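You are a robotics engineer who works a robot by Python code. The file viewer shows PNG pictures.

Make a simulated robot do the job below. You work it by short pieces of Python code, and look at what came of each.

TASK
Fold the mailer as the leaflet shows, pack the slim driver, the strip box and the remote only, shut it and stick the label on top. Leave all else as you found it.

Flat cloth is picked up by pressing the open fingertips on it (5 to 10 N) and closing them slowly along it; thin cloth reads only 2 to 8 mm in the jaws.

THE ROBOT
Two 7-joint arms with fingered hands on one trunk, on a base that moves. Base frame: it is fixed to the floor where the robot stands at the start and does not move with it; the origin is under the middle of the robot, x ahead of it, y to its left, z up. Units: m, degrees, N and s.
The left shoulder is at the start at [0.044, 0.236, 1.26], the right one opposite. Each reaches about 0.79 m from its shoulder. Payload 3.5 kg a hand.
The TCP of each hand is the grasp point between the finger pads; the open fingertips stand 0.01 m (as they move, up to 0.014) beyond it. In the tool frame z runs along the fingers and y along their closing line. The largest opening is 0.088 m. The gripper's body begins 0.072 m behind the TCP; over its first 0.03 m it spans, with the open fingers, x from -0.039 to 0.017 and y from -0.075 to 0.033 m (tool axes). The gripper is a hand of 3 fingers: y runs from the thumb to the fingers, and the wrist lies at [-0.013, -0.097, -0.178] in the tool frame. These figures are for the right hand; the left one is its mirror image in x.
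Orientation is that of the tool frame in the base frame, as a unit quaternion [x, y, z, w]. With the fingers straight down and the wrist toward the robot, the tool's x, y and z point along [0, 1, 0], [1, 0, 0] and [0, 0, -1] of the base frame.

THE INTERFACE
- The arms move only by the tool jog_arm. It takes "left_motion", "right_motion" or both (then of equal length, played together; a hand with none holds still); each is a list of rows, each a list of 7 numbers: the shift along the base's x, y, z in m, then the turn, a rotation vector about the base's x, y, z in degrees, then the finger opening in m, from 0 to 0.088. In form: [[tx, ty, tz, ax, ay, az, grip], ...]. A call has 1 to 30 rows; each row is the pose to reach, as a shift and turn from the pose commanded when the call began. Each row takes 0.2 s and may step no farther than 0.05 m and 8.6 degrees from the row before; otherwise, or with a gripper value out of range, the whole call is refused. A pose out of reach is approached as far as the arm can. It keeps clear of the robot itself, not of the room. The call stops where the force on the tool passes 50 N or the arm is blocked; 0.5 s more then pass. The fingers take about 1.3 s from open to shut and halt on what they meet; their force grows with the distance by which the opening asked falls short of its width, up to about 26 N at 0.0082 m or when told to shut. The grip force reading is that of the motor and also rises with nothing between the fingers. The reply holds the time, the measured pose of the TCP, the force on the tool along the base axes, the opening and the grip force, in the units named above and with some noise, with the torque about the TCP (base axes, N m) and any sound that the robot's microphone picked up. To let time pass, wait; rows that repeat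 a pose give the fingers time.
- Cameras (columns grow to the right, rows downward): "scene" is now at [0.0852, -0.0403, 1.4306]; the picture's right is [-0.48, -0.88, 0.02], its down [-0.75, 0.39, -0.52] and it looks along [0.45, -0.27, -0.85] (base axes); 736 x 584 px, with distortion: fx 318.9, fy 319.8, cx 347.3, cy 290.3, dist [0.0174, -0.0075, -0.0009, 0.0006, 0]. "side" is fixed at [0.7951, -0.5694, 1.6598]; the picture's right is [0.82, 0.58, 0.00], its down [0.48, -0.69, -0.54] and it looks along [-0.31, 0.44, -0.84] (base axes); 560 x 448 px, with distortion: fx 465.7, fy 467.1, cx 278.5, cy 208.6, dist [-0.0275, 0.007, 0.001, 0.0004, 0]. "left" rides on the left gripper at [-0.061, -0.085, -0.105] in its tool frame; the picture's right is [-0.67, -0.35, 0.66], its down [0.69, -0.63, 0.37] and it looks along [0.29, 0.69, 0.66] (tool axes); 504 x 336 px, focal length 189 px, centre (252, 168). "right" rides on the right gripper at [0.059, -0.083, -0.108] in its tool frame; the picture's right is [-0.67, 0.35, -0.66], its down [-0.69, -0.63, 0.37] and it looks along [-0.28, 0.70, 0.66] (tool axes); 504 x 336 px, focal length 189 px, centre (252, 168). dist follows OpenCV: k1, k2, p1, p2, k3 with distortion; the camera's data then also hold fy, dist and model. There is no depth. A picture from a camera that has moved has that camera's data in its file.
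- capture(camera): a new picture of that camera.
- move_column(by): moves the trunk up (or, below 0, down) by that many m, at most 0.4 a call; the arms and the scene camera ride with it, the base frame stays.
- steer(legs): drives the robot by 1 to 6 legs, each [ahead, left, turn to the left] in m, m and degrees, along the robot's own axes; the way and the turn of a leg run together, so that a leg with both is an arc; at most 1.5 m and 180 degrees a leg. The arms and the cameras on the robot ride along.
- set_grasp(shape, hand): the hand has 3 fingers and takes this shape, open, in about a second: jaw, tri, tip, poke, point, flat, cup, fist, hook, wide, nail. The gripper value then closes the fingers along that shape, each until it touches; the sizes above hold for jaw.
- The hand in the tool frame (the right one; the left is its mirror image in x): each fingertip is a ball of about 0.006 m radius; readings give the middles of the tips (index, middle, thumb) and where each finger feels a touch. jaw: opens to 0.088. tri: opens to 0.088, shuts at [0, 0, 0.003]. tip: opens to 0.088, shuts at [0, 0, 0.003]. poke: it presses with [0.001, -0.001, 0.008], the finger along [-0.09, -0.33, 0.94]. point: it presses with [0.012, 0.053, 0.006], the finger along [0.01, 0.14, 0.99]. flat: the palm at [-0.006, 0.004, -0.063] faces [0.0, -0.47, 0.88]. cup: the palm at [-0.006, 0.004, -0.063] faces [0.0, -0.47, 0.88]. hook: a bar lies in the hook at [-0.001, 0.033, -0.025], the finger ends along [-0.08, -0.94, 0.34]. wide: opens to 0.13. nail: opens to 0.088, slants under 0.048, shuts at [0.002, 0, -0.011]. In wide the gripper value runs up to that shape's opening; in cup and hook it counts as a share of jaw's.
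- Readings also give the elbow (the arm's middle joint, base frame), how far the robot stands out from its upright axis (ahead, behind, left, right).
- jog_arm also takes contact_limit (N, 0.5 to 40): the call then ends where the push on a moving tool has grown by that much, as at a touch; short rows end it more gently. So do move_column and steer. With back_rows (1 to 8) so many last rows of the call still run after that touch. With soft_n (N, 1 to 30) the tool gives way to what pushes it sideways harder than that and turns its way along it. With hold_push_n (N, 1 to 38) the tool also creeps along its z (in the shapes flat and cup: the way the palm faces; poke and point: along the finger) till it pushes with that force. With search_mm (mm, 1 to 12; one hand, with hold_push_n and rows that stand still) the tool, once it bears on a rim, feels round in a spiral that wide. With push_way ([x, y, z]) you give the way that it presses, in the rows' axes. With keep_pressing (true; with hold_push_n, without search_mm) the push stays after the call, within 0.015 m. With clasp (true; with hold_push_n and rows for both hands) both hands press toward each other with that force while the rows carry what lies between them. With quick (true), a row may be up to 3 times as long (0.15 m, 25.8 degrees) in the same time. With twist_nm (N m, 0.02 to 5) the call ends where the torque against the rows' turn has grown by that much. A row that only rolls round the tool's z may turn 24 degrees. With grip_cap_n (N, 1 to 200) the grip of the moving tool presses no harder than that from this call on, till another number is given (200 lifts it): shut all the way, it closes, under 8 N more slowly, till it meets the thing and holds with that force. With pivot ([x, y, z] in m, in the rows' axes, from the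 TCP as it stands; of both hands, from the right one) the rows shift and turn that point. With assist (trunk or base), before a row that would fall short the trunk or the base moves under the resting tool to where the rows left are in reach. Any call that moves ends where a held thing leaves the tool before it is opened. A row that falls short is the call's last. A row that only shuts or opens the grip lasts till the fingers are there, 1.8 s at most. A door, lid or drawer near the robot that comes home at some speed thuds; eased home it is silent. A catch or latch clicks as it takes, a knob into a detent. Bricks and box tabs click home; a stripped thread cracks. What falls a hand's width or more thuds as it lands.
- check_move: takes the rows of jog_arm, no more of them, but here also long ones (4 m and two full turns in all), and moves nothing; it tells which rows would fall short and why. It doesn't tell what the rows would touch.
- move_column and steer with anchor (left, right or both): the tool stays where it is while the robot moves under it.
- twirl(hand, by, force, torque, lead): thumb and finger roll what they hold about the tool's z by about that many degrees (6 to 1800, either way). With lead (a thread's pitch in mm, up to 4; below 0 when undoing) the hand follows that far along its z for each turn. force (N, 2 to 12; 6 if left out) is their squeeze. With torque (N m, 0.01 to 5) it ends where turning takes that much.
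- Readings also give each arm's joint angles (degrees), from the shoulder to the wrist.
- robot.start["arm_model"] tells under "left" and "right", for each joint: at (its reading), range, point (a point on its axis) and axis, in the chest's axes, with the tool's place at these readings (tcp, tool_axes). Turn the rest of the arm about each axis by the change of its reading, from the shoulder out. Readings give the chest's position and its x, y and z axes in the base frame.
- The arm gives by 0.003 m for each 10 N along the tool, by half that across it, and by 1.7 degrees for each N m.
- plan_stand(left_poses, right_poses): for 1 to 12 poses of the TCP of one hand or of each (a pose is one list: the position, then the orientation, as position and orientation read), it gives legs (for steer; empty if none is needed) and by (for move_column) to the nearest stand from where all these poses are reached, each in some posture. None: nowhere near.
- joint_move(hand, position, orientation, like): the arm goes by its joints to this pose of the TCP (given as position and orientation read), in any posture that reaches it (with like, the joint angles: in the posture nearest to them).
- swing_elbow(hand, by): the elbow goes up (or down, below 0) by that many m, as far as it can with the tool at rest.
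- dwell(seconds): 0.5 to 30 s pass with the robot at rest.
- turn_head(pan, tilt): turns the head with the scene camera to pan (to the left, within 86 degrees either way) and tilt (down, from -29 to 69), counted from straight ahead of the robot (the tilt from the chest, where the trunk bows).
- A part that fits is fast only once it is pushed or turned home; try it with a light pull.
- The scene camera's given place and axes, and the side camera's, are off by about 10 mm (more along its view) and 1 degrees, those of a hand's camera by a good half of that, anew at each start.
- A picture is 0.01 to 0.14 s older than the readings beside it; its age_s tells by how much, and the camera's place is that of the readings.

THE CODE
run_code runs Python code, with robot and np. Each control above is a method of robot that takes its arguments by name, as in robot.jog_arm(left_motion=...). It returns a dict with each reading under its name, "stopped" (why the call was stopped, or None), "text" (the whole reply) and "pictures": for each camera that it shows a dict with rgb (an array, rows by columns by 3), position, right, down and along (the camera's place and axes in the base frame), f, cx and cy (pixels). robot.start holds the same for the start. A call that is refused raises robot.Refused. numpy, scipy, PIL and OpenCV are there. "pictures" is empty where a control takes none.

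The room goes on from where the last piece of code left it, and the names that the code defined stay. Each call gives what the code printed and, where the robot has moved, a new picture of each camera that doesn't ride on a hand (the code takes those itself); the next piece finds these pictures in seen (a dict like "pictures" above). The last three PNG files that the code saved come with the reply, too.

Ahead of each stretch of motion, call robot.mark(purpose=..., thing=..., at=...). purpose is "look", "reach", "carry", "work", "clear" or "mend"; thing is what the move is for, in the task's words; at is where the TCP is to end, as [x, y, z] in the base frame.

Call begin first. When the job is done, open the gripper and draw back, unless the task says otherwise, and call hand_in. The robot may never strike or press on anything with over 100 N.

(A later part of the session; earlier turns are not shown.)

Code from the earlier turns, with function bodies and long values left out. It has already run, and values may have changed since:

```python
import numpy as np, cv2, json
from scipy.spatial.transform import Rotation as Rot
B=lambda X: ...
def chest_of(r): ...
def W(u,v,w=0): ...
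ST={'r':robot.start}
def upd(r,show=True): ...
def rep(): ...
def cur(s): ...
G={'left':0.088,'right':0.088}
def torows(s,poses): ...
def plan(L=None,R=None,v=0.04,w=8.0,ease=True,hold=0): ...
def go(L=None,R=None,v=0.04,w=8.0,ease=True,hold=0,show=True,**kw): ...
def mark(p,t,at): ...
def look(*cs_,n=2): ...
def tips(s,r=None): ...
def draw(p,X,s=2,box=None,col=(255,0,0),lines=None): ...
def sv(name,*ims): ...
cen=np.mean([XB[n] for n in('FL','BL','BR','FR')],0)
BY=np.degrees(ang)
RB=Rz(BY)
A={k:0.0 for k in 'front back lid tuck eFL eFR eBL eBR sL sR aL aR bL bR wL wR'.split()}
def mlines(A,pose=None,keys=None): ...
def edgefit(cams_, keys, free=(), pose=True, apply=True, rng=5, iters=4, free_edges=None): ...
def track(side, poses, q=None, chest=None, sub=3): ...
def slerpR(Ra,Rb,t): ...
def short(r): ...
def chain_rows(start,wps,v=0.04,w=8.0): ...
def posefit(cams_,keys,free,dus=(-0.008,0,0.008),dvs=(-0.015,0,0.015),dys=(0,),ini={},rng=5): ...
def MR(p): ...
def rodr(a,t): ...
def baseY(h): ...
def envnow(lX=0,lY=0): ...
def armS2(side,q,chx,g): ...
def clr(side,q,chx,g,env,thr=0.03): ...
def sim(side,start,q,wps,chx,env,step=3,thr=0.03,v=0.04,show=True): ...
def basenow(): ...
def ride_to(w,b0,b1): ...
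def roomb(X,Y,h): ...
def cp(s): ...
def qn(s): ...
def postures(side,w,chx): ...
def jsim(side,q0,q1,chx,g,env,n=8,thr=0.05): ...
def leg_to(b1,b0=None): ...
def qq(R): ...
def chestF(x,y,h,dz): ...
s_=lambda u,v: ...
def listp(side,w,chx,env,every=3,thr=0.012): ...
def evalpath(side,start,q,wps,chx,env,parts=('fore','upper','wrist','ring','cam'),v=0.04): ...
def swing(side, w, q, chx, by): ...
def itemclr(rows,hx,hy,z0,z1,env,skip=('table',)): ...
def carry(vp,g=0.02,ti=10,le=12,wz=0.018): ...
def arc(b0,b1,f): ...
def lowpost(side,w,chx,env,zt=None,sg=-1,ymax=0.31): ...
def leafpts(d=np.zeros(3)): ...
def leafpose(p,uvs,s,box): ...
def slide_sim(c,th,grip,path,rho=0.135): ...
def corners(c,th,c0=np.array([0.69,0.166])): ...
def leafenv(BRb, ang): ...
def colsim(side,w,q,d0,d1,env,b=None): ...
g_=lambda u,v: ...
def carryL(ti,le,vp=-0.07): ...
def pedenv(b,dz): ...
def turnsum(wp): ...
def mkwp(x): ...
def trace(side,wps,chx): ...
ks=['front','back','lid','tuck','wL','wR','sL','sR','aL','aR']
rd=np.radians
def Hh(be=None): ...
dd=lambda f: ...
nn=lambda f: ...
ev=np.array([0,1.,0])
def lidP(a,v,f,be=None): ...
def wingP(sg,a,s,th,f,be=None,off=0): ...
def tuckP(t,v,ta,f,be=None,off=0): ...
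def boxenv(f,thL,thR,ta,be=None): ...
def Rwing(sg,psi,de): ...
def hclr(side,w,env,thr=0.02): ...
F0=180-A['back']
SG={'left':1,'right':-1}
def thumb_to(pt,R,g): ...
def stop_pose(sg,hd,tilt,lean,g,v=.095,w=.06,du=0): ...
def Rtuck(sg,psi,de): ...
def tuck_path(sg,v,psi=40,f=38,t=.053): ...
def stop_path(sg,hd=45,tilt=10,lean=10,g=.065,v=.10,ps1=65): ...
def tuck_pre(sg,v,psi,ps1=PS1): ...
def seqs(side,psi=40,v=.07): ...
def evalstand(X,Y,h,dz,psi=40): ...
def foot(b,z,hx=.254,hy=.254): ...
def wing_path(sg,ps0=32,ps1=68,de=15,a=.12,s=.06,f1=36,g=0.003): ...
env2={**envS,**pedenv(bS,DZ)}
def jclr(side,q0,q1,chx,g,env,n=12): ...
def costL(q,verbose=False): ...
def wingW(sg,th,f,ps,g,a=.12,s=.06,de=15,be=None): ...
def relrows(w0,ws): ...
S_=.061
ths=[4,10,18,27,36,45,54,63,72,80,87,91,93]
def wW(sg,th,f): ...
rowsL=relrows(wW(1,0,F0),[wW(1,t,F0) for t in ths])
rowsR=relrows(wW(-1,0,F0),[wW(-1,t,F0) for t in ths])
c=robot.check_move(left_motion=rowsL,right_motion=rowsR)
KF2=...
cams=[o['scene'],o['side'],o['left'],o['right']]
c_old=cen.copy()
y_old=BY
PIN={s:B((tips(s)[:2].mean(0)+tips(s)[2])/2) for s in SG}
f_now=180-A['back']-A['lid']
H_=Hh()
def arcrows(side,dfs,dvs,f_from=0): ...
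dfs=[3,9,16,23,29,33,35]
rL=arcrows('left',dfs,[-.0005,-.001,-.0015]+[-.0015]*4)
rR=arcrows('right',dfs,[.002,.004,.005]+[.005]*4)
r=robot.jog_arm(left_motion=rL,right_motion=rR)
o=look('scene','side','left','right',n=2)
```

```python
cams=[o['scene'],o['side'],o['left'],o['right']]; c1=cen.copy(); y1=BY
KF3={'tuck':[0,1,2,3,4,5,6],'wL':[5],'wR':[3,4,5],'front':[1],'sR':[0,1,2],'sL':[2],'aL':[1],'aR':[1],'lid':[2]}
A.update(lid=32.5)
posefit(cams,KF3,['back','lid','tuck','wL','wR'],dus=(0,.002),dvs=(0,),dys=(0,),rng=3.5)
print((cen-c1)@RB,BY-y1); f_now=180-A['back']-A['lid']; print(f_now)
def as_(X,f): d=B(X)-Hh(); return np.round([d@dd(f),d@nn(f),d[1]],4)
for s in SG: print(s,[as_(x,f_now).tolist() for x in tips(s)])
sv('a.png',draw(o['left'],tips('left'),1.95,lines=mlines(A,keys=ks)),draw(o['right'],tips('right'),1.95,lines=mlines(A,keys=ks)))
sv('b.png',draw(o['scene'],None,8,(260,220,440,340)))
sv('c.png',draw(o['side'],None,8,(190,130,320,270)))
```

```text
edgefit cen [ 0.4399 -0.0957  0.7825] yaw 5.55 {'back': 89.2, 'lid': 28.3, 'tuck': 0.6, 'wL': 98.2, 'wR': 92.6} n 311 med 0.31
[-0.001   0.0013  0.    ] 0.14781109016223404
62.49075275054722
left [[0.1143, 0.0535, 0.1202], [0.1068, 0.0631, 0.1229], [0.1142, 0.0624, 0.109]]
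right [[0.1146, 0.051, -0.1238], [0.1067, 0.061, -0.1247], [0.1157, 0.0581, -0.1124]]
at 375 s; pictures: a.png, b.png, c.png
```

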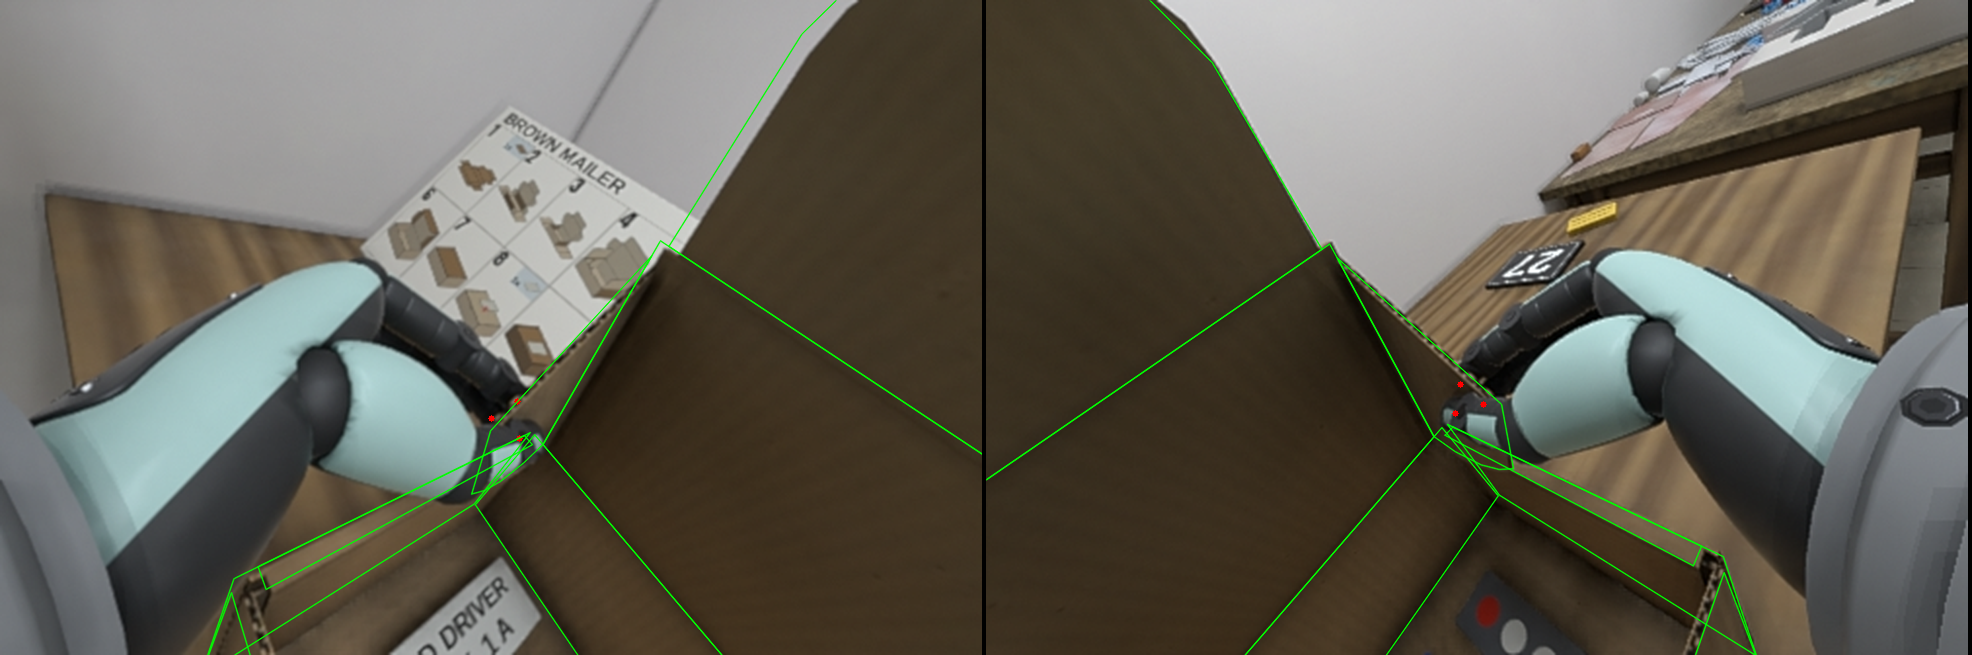

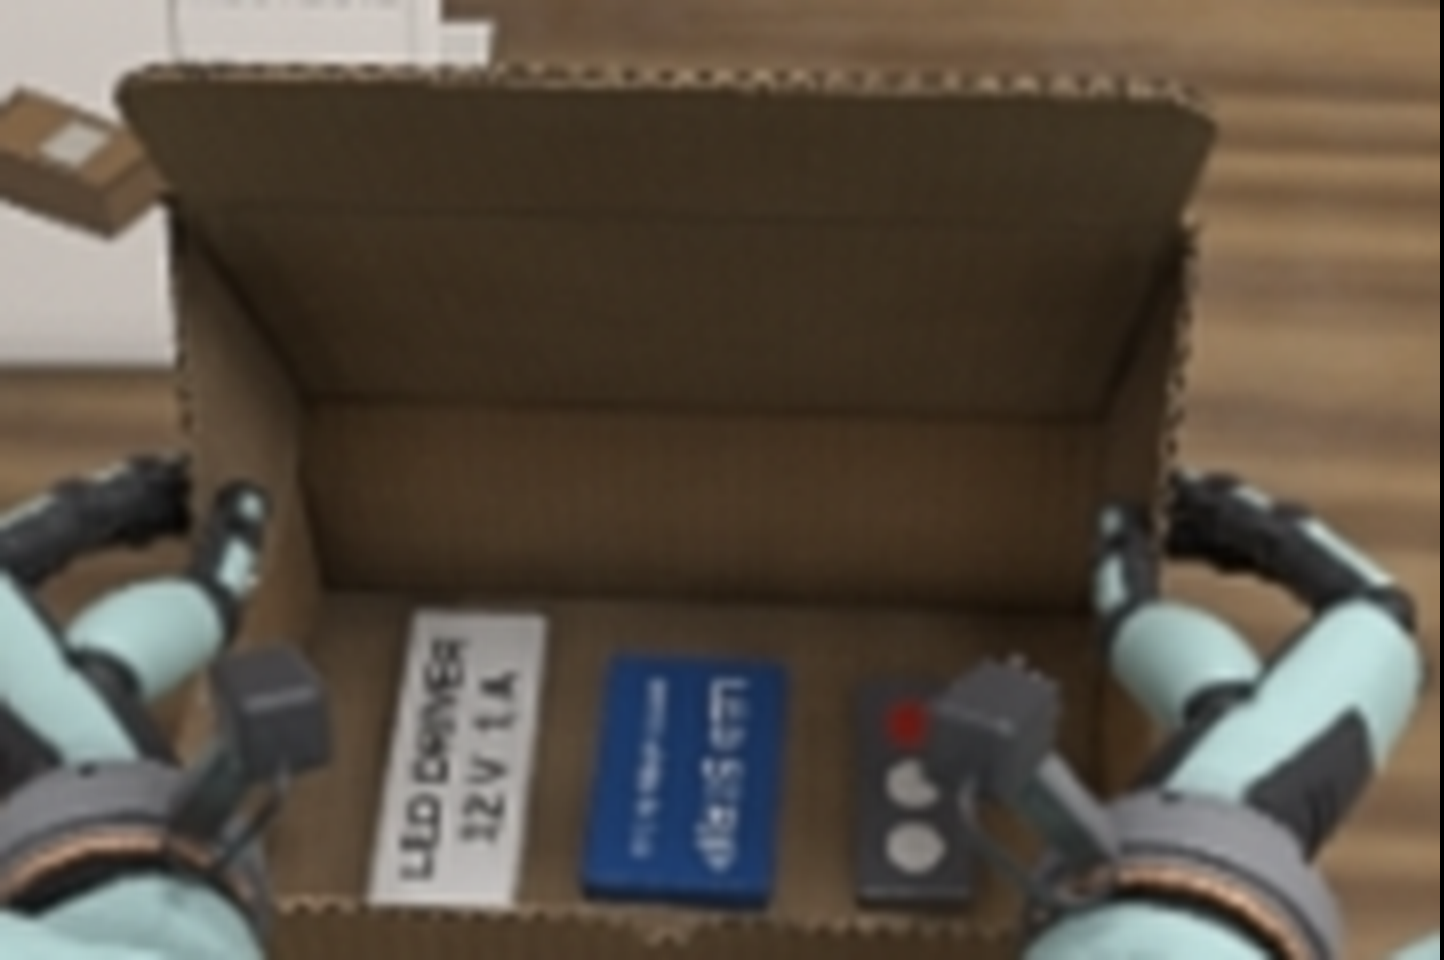

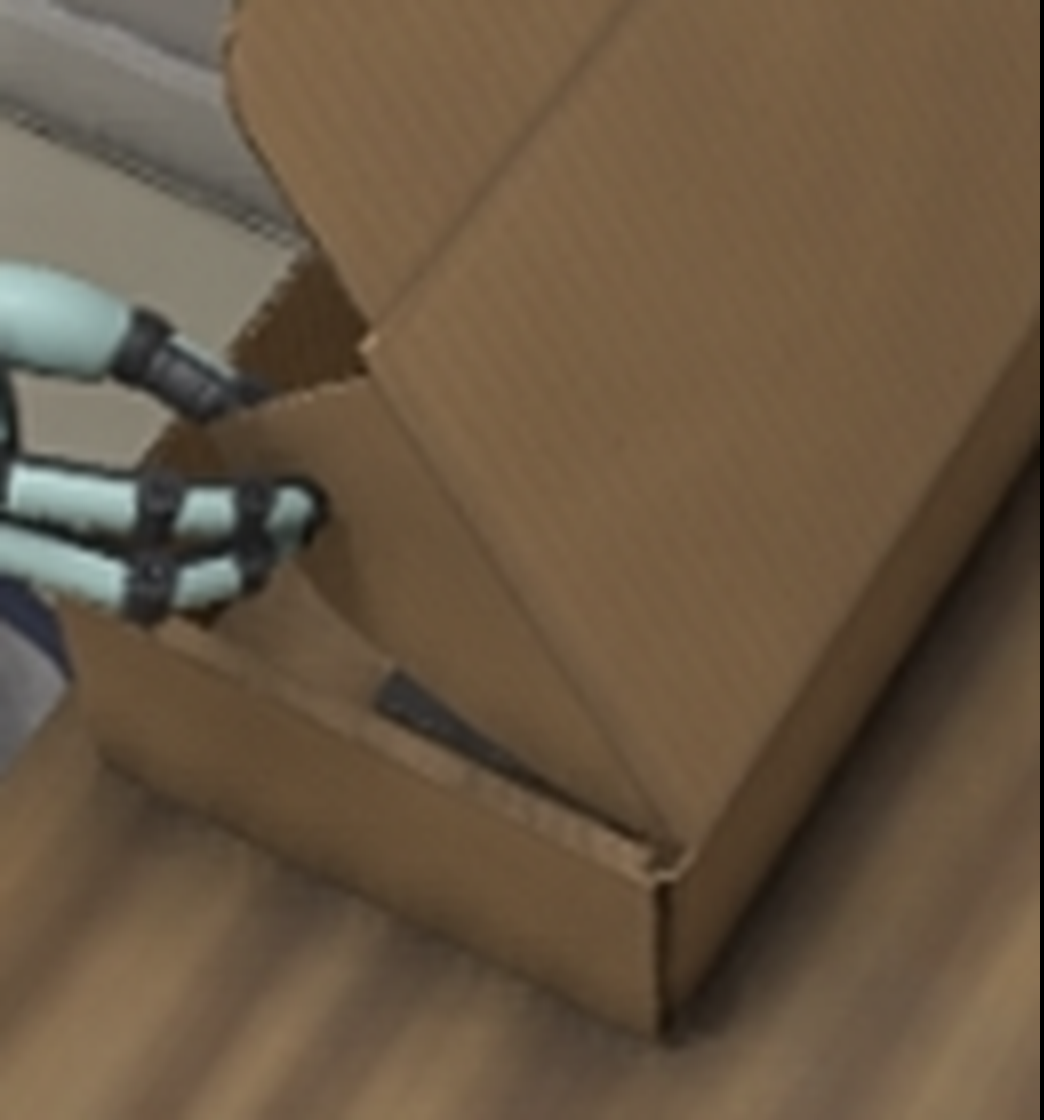

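```python
H_=Hh(); PIN={s:B((tips(s)[:2].mean(0)+tips(s)[2])/2-cur(s)[1][:,2]*.014) for s in SG}; print(PIN)
dfs=[3,9,15,20,23,24]
rL=arcrows('left',dfs,[0,.0005,.001,.001,.001,.001]); rR=arcrows('right',dfs,[0]*6)
for s,rw in(('left',rL),('right',rR)):
    w=(cur(s)[0]+np.array(rw[-1][:3]),cur(s)[1],.003); print(B(w[0]).round(4),{k:v for k,v in hclr(s,w,boxenv(38.5,93,93,0),.02).items() if k[0]!='w'},B(tips(s)[1]+np.array(rw[-1][:3])).round(4))
print(robot.check_move(left_motion=rL,right_motion=rR)['text'][:100])
mark('work','mailer lid',cur('right')[0]+np.array(rR[-1][:3]))
r=robot.jog_arm(left_motion=rL,right_motion=rR); upd(r,False); rep()
o=look('scene','side','left','right',n=2); A.update(lid=A['lid']+24)
cams=[o['scene'],o['side'],o['left'],o['right']]; c1=cen.copy(); y1=BY
posefit(cams,KF3,['back','lid','tuck'],dus=(0,),dvs=(0,),dys=(0,),rng=4); f_now=180-A['back']-A['lid']; print((cen-c1)@RB,BY-y1,f_now)
sv('a.png',draw(o['left'],tips('left'),1.95,lines=mlines(A,keys=ks)),draw(o['right'],tips('right'),1.95,lines=mlines(A,keys=ks)))
sv('b.png',draw(o['scene'],None,5,(250,220,450,370)),draw(o['side'],None,5,(170,70,350,270)))
print(B(tips('left')).round(4),B(tips('right')).round(4))
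```

```text
{'left': array([-0.0289,  0.1201,  0.1629]), 'right': array([-0.0262, -0.1233,  0.1651])}
[-0.0376  0.1194  0.1067] {'sL:idxT': 16, 'sL:mid': 5, 'sL:thT': 15, 'sL:th': 17, 'sL:idx': 17, 'sL:midT': 2} [-0.0365  0.1239  0.0986]
[-0.0371 -0.1203  0.1089] {'sR:idxT': 18, 'sR:mid': 8, 'sR:thT': 17, 'sR:th': 18, 'sR:idx': 20, 'sR:midT': 5} [-0.0357 -0.1247  0.1003]
every row is in reach
left fingertips at the last pose, as now bent (base frame): [[0.399, 0.019, 0.
t 376.7 stopped: None
  l p [0.3926 0.0194 0.889 ] box [-0.0359  0.1192  0.1065] F [-2.9, 1.8, 2.4] M [-0.02, -0.11, 0.17] w 0.002 gf 10.4 
     q [54.7, 45.5, -102.3, 108.3, 110.6, 135.8, -21.3] el [0.199, 0.2034, 1.0904]
  r p [ 0.414  -0.2192  0.8903] box [-0.0377 -0.1204  0.1078] F [1.2, -3.3, 0.2] M [-0.01, -0.07, -0.22] w 0.0036 gf 9.7 
     q [70.2, 16.8, -109.9, 88.5, 30.9, -117.5, -111.8] el [0.208, -0.4404, 1.1047]
  > left_touch: [[-0.0055, 0.0013, 0.0053], [0.0075, -0.0025, 0.0036], [0.0005, -0.013, -0.0186]]
  > right_touch: [[0.006, 0.0026, 0.0055], [-0.0047, 0.0023, 0.0076], [-0.0004, -0.0113, -0.0174]]
  > left joints allow a turn about the tool's z of: [230.0, -70.0]
  > right joints allow a turn about the tool's z of: [140.0, -110.0]
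  > stops so far: 2
edgefit cen [ 0.4426 -0.0955  0.7825] yaw 5.06 {'back': 88.6, 'lid': 55.6, 'tuck': -1.3} n 297 med 0.29
[ 0.0027 -0.      0.    ] -0.4946538820308186 35.83635781696569
[[-0.0335  0.1208  0.1094]
 [-0.0401  0.1219  0.0958]
 [-0.041   0.1097  0.1057]] [[-0.0334 -0.1249  0.1119]
 [-0.0381 -0.125   0.0995]
 [-0.0398 -0.1127  0.1085]]
at 377 s; pictures: scene, side, a.png, b.png
```

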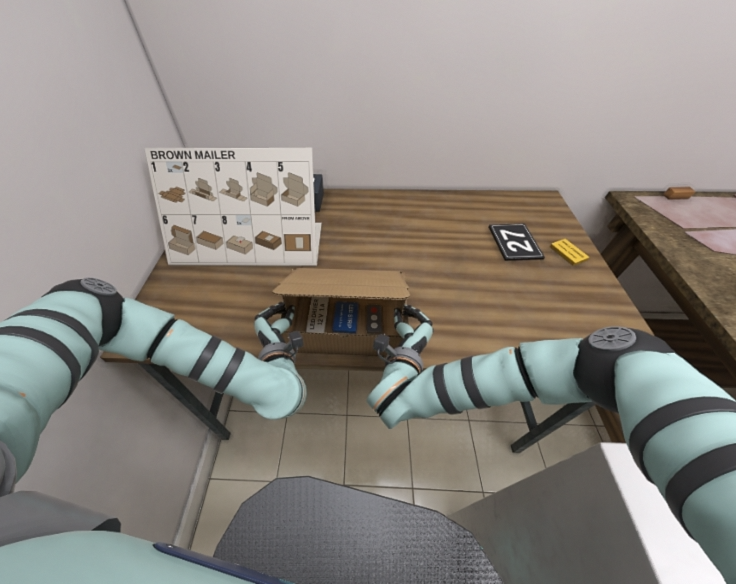

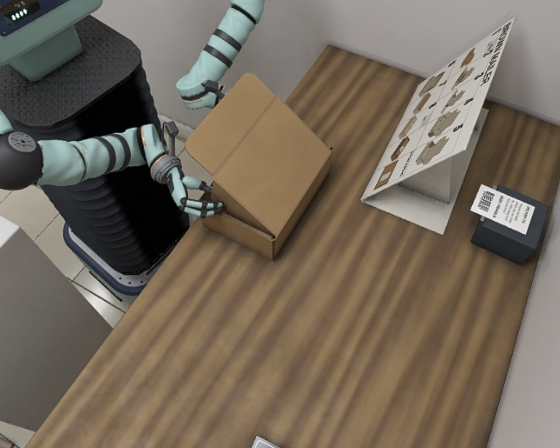

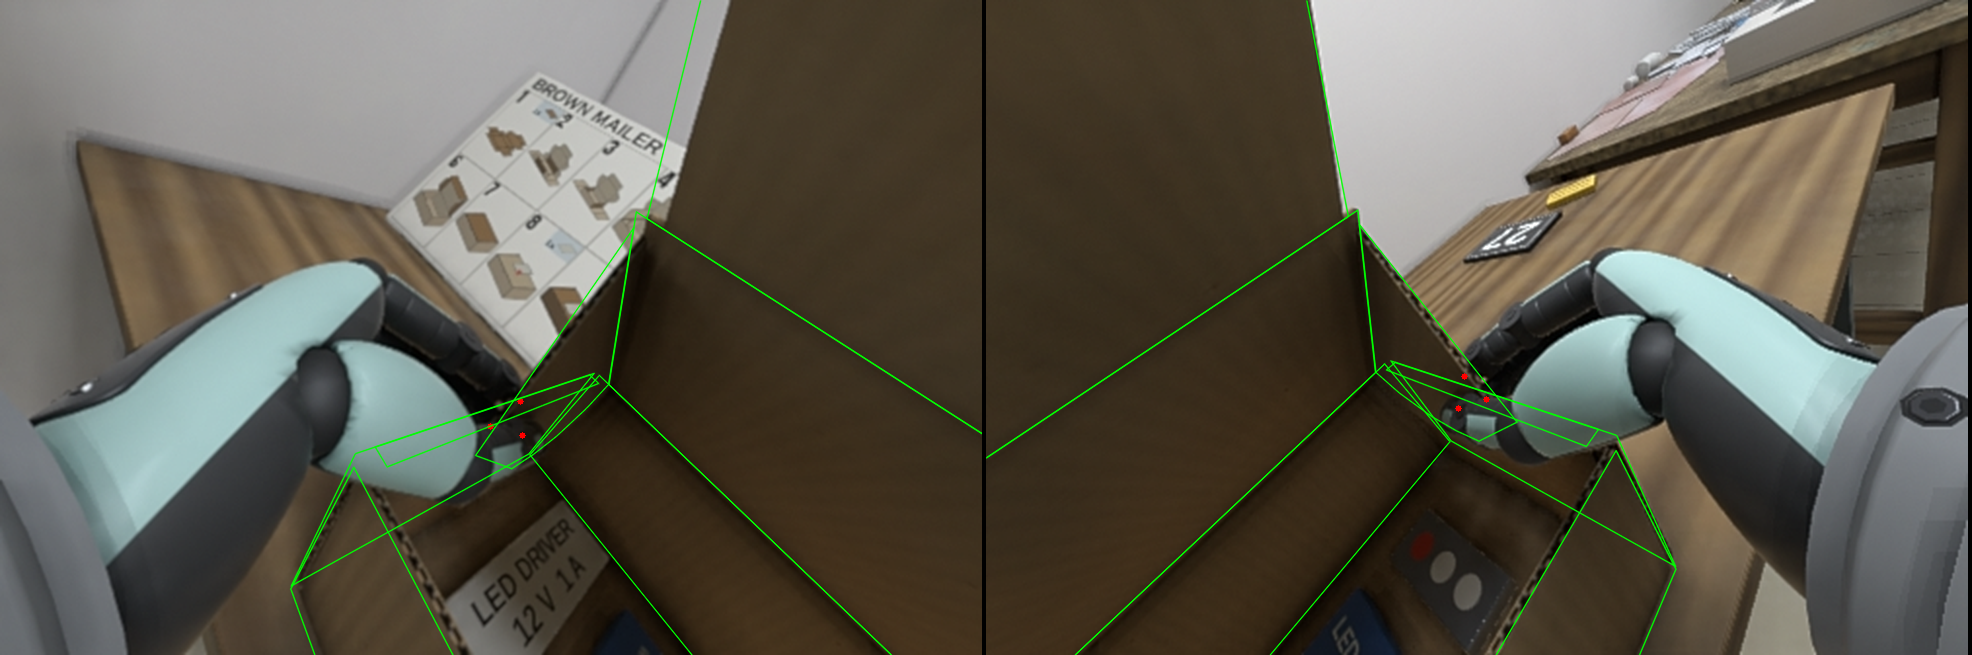

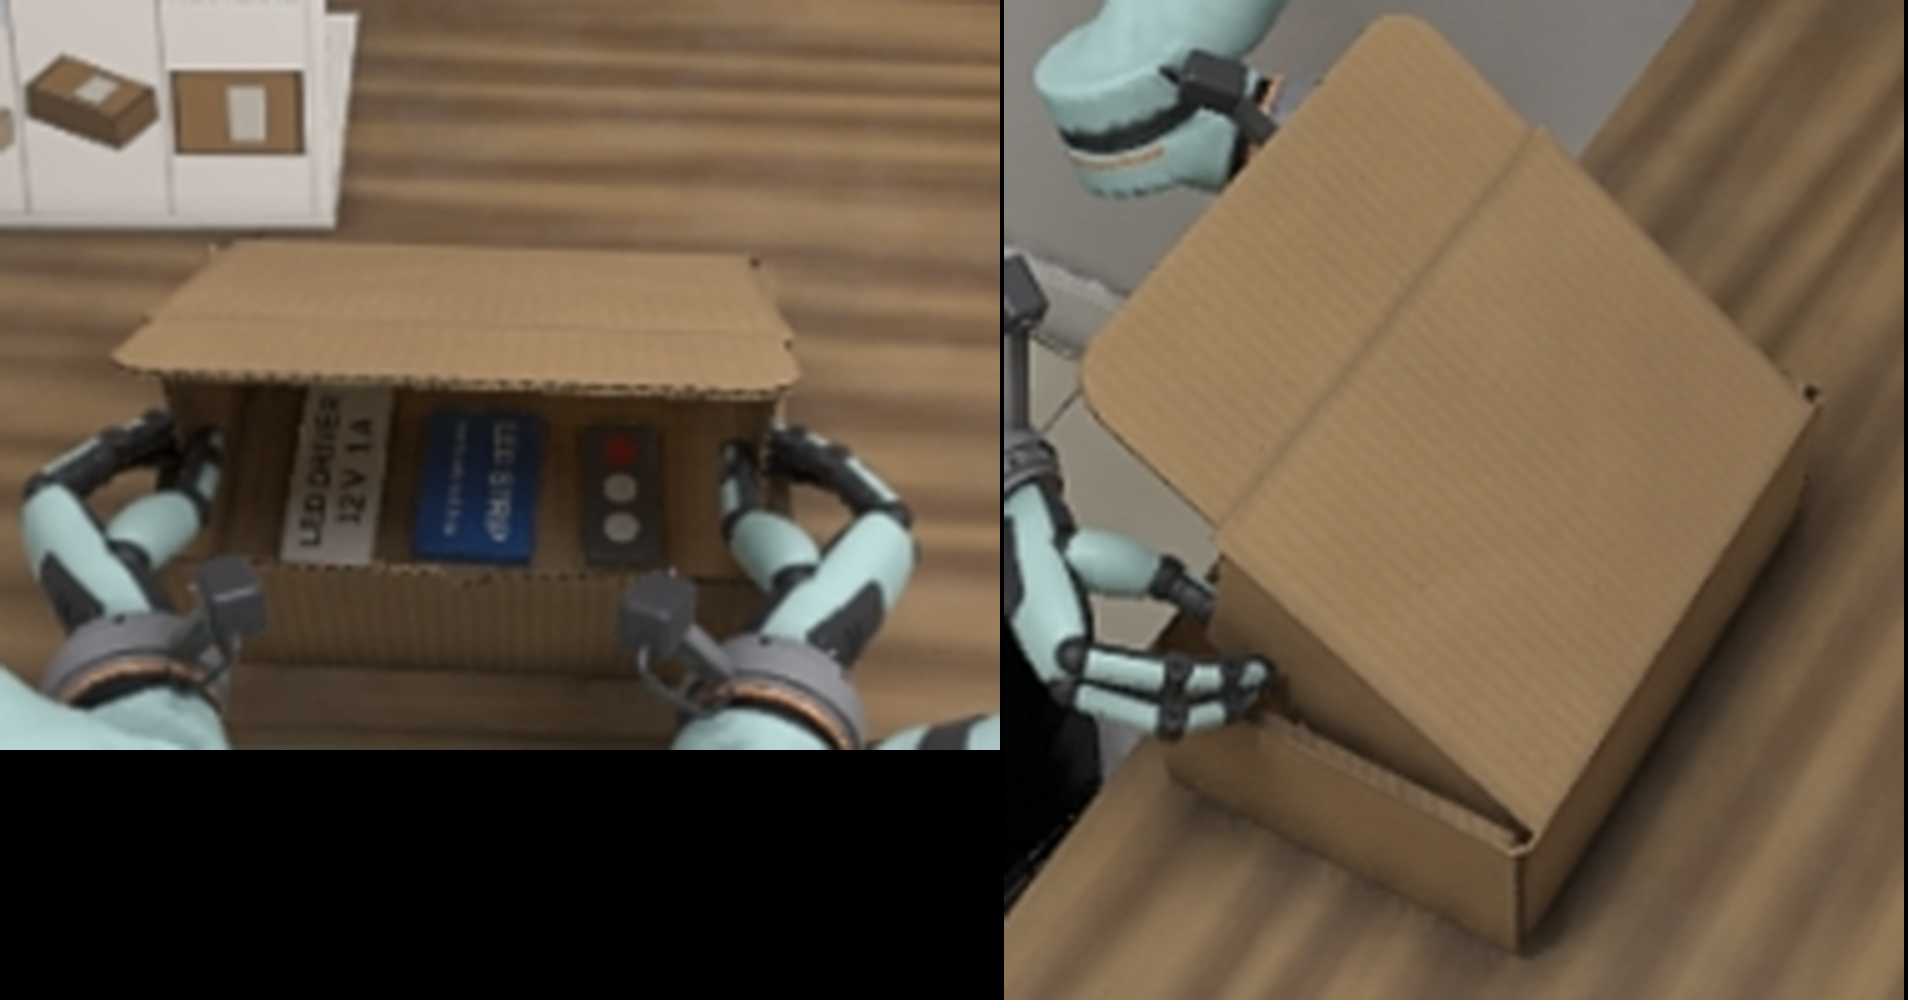

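```python
chx=chest_of(ST['r'])
def pathclr(side,wps,envs,thr=.015,skip=0):
    m={}
    for i,w in enumerate(chain_rows(cp(side),wps,v=.006,w=3)):
        if i<skip: continue
        for nm,e in envs.items():
            for k,v in hclr(side,w,e,thr).items():
                k=nm+k
                if v<m.get(k,(99,))[0]: m[k]=(v,i)
    return m
wl=cp('left'); wr=cp('right'); print(B(wl[0]),B(wr[0]))
stp=stop_path(1,30,20,35,.07,.105)
Lp=[(wl[0]+RB@np.array([-.001,.001,.002]),wl[1],.022),(W(-.085,.124,.119),Rwing(1,64,18),.024),(W(-.085,.165,.128),Rwing(1,50,24),.03),(W(-.03,.2,.13),slerpR(Rwing(1,50,24),stp[-1][1],.45),.045)]+stp[2:4]
tp=tuck_path(-1,.06,40,f=38)
Rp=[(wr[0]+RB@np.array([-.001,-.001,.002]),wr[1],.022),(W(-.085,-.124,.12),Rwing(-1,64,18),.024),(W(-.115,-.135,.16),slerpR(Rwing(-1,60,20),tp[0][1],.25),.03),(W(-.145,-.08,.23),slerpR(Rwing(-1,60,20),tp[0][1],.65),.035),(W(-.145,.02,.255),tp[0][1],.035)]
E={'36':boxenv(36,90,90,0),'50':boxenv(50,90,90,0)}
print('L',pathclr('left',Lp,E,skip=4)); print('R',pathclr('right',Rp,E,skip=4))
print(evalpath('left',wl,qn('left'),Lp+stp[4:],chx,env2)[1:]); print(evalpath('right',wr,qn('right'),Rp+tp,chx,env2)[1:])
```

```text
[-0.0388  0.1184  0.106 ] [-0.0395 -0.1202  0.1078]
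L {'36wL:idxT': (7, 4), '36wL:thT': (10, 4), '36wL:th': (13, 4), '36wL:idx': (15, 4), '36wL:midT': (9, 4), '36wL2:idxT': (12, 4), '36sL:midT': (9, 4), '50wL:idxT': (10, 4), '50sL:midT': (9, 4)}
R {'36wR:idxT': (8, 4), '36wR:thT': (9, 4), '36wR:th': (14, 4), '36wR:midT': (9, 4), '36wR2:idxT': (12, 4), '36sR:midT': (11, 4), '50wR:idxT': (11, 4), '50sR:midT': (11, 4)}
(array([  69.7846,   43.0801, -131.6345,   45.8766,   49.7815,   58.7656,   59.7566]), {'jm': 13, 'miss': 0.0, 'clr': (36, 'ped3:wrist'), 'dq': 16, 'ez': (1.09, 1.23)})
(array([  74.8103,   -1.6248,  -69.6321,   46.5183,  113.9155,  -83.3871, -125.8236]), {'jm': 14, 'miss': 0.0, 'clr': (33, 'ped1:wrist'), 'dq': 12, 'ez': (1.08, 1.18)})
at 377 s; pictures: none, as the robot has not moved
```

```python
Rm_=Rwing(1,42,30)
Lp=[(wl[0]+RB@np.array([-.001,.001,.002]),wl[1],.022),(W(-.078,.121,.117),Rwing(1,58,24),.026),(W(-.084,.16,.128),Rm_,.03),(W(-.03,.2,.13),slerpR(Rm_,stp[-1][1],.45),.045)]+stp[2:4]
Rm2=Rwing(-1,50,28)
Rp=[(wr[0]+RB@np.array([-.001,-.001,.002]),wr[1],.022),(W(-.078,-.121,.119),Rwing(-1,58,24),.026),(W(-.105,-.135,.165),slerpR(Rm2,tp[0][1],.2),.03),(W(-.14,-.085,.235),slerpR(Rm2,tp[0][1],.65),.035),(W(-.145,.0,.262),tp[0][1],.035)]
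print('L',pathclr('left',Lp,E,skip=4)); print('R',pathclr('right',Rp,E,skip=4))
print(evalpath('left',wl,qn('left'),Lp+stp[4:],chx,env2)[1:]); print(evalpath('right',wr,qn('right'),Rp+tp,chx,env2)[1:])
pl=plan(L=Lp,R=Rp,v=.035); print(len(pl['left']))
# distance between the arms
TL=track('left',pl['left']); TR=track('right',pl['right']); dm=[]
for a,b_,w1,w2 in zip(TL,TR,pl['left'],pl['right']):
    _,_,_,_,C1,r1=armS2('left',a[0],chx,w1[2]); _,_,_,_,C2,r2=armS2('right',b_[0],chx,w2[2])
    dm.append((np.linalg.norm(C1[:,None]-C2[None],axis=2)-r1[:,None]-r2[None]).min())
print(np.round(dm,3))
print(robot.check_move(left_motion=torows('left',pl['left']),right_motion=torows('right',pl['right']))['text'][:400])
for x,y in list(zip(pl['left'],pl['right']))[:5]: print(B(x[0]).round(3),round(x[2],3),B(y[0]).round(3),round(y[2],3))
```

```text
L {'36wL:idxT': (5, 4), '36wL:thT': (11, 4), '36wL:th': (14, 4), '36wL:idx': (14, 4), '36wL:midT': (8, 4), '36wL2:idxT': (11, 4), '36sL:midT': (9, 4), '50wL:idxT': (9, 4), '50sL:midT': (9, 4)}
R {'36wR:idxT': (6, 4), '36wR:thT': (11, 4), '36wR:th': (15, 4), '36wR:idx': (14, 4), '36wR:midT': (8, 4), '36wR2:idxT': (10, 4), '36sR:midT': (11, 4), '50wR:idxT': (9, 4), '50sR:midT': (11, 4), '36tuck:thT': (14, 26)}
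(array([  67.9348,   44.5067, -125.3614,   45.9791,   44.2508,   56.219 ,   61.9741]), {'jm': 16, 'miss': 0.0, 'clr': (46, 'wallL:upper'), 'dq': 14, 'ez': (1.09, 1.23)})
(array([  80.4754,   -0.1431,  -81.7952,   46.6364,  125.0689,  -75.6339, -129.4182]), {'jm': 14, 'miss': 0.0, 'clr': (51, 'ped1:wrist'), 'dq': 14, 'ez': (1.1, 1.25)})
18
[0.09  0.091 0.121 0.14  0.183 0.231 0.255 0.262 0.271 0.278 0.288 0.288 0.286 0.28  0.276 0.264 0.246 0.241]
every row is in reach
left fingertips at the last pose, as now bent (base frame): [[0.52, 0.041, 0.854], [0.526, 0.053, 0.848], [0.511, 0.05, 0.849]]
right fingertips at the last pose, as now bent (base frame): [[0.301, -0.108, 1.036], [0.293, -0.1, 1.042], [0.304, -0.106, 1.05]]
[-0.039  0.119  0.107] 0.007 [-0.04  -0.121  0.108] 0.007
[-0.04   0.119  0.108] 0.02 [-0.04  -0.121  0.11 ] 0.021
[-0.056  0.12   0.112] 0.024 [-0.061 -0.121  0.115] 0.024
[-0.075  0.121  0.116] 0.026 [-0.08  -0.122  0.123] 0.026
[-0.08   0.135  0.121] 0.027 [-0.091 -0.127  0.14 ] 0.028
at 377 s; pictures: scene, side
```

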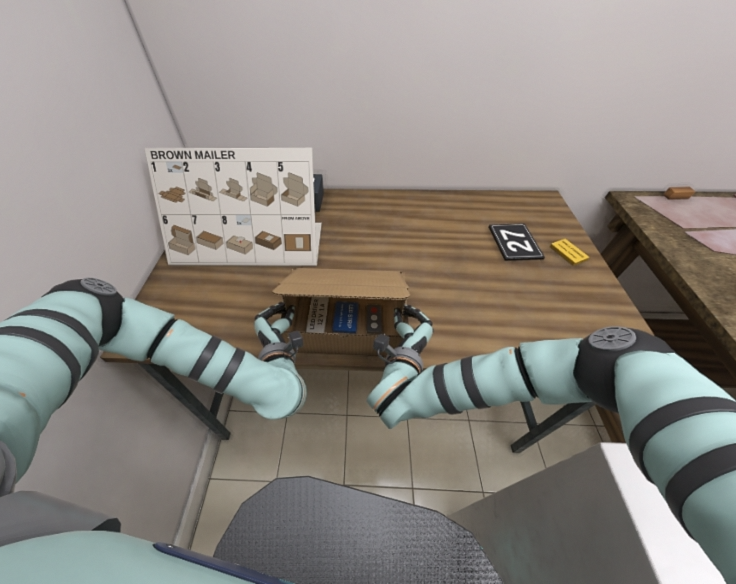

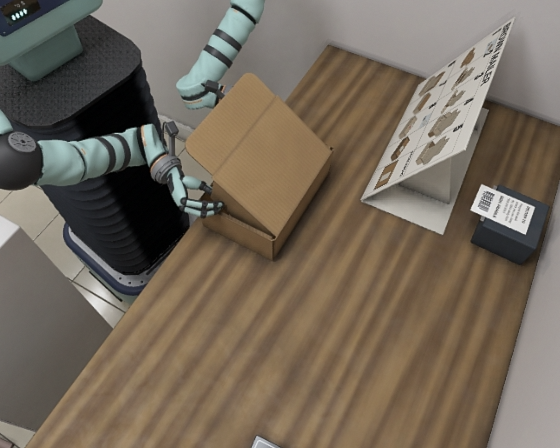

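```python
mark('reach','mailer tuck flap',Rp[-1][0])
r=robot.jog_arm(left_motion=[[0,0,0,0,0,0,.022]]*2,right_motion=[[0,0,0,0,0,0,.022]]*2); upd(r,False); G['left']=G['right']=.022
print(r['left_width'],r['right_width'],r['left_force'],r['right_force'],r['stopped'])
o=look('scene','side',n=1); Ak=dict(A)
best_=None
for l_ in (55,48,41,34):
    A.update(Ak); A['lid']=l_
    import io,contextlib
    b_=io.StringIO()
    with contextlib.redirect_stdout(b_): a_,ps_=edgefit([o['scene'],o['side']],{'tuck':[0,1,2,3,4,5,6],'lid':[0,2]},free=['lid'],pose=False,apply=False,rng=6)
    s_=b_.getvalue(); sc=int(s_.split(' n ')[1].split()[0])/(0.3+float(s_.split('med')[1])); print(s_.strip())
    if best_ is None or sc>best_[0]: best_=(sc,a_)
A.update(best_[1]); f_now=180-A['back']-A['lid']; print('phi',f_now)
if f_now<52 and min(r['left_width'],r['right_width'])>.015:
    r=go(L=Lp[1:],R=Rp[1:],v=.035); short(r)
```

```text
0.0233 0.0238 [0.5, 0.0, 0.6] [-0.7, 0.0, 0.1] None
edgefit cen [ 0.4426 -0.0955  0.7825] yaw 5.06 {'lid': 55.8} n 31 med 0.32
edgefit cen [ 0.4426 -0.0955  0.7825] yaw 5.06 {'lid': 43.2} n 158 med 0.3
edgefit cen [ 0.4426 -0.0955  0.7825] yaw 5.06 {'lid': 42.9} n 160 med 0.29
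edgefit cen [ 0.4426 -0.0955  0.7825] yaw 5.06 {'lid': 33.0} n 47 med 0.52
phi 48.45194779864991
t 382.7 stopped: None
  l p [0.5196 0.0446 0.8534] box [0.089  0.1328 0.0709] F [-0.2, -0.3, 0.1] M [0.0, 0.01, 0.0] w 0.0693 gf 0.1 
     q [70.7, 46.1, -124.5, 45.1, 38.5, 56.4, 68.5] el [0.2335, 0.1875, 1.1529]
  r p [ 0.3003 -0.1084  1.0444] box [-0.1429 -0.0003  0.2619] F [0.0, 0.5, 0.4] M [-0.01, 0.0, 0.02] w 0.0354 gf 0.0 
     q [85.2, 35.8, -77.7, 120.3, 80.6, -65.6, -94.6] el [0.2251, -0.5029, 1.2254]
  > left joints allow a turn about the tool's z of: [10.0, -60.0]
  > right joints allow a turn about the tool's z of: [220.0, -160.0]
  > stops so far: 2
at 383 s; pictures: scene, side
```

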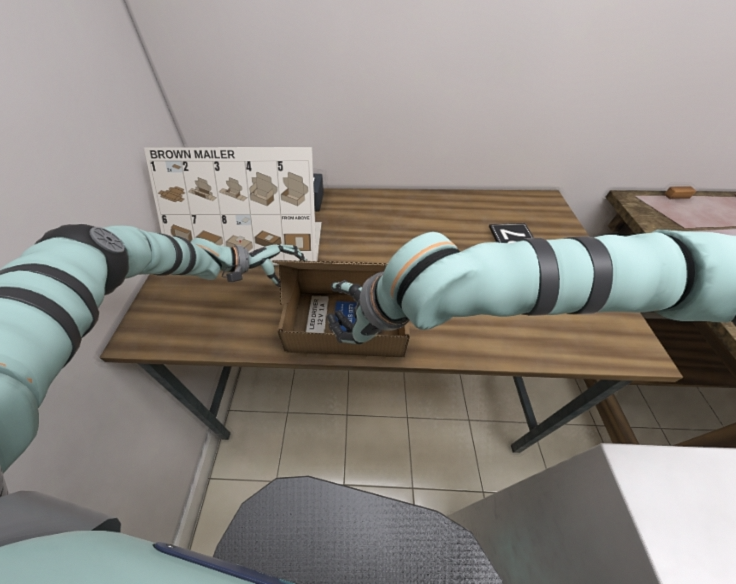

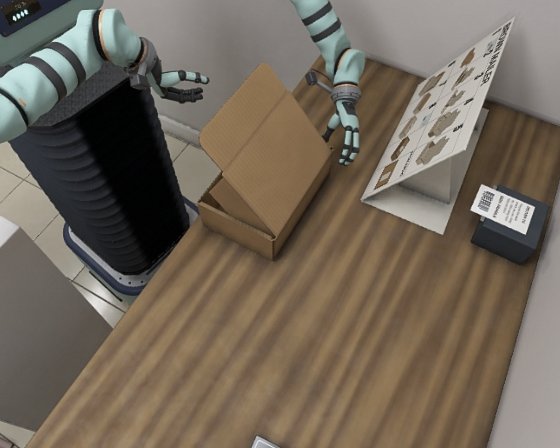

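```python
o=look('scene','side','left','right',n=3)
cams=[o['scene'],o['side'],o['left'],o['right']]; c1=cen.copy(); y1=BY; A.update(wL=89,wR=89)
KF4={'tuck':[0,1,2,3,4,5,6],'wL':[5],'wR':[4,5],'front':[1],'sR':[0,1,2],'sL':[0,2],'lid':[0,2],'back':[0,2]}
posefit(cams,KF4,['back','lid','tuck'],dus=(-.002,0),dvs=(0,),dys=(0,),rng=3.5); f_now=180-A['back']-A['lid']; print((cen-c1)@RB,BY-y1,f_now)
sv('a.png',draw(o['left'],tips('left'),1.95,lines=mlines(A,keys=ks)),draw(o['right'],tips('right'),1.95,lines=mlines(A,keys=ks)))
sv('b.png',draw(o['scene'],np.r_[tips('left'),tips('right')],5,(250,220,450,370),lines=mlines(A,keys=ks)),draw(o['side'],np.r_[tips('left'),tips('right')],4.5,(170,50,380,270),lines=mlines(A,keys=ks)))
print(B(tips('left')).round(4),B(tips('right')).round(4))
```

```text
edgefit cen [ 0.4422 -0.096   0.7825] yaw 4.99 {'back': 88.0, 'lid': 43.9, 'tuck': -2.4} n 377 med 0.37
[-0.0005 -0.0005  0.    ] -0.0697298720639461 48.11805834080698
[[0.12   0.1091 0.0846]
 [0.1277 0.1175 0.0763]
 [0.055  0.152  0.0548]] [[-0.1478 -0.0021  0.2389]
 [-0.1559  0.0084  0.2426]
 [-0.1304  0.002   0.2834]]
at 383 s; pictures: a.png, b.png
```

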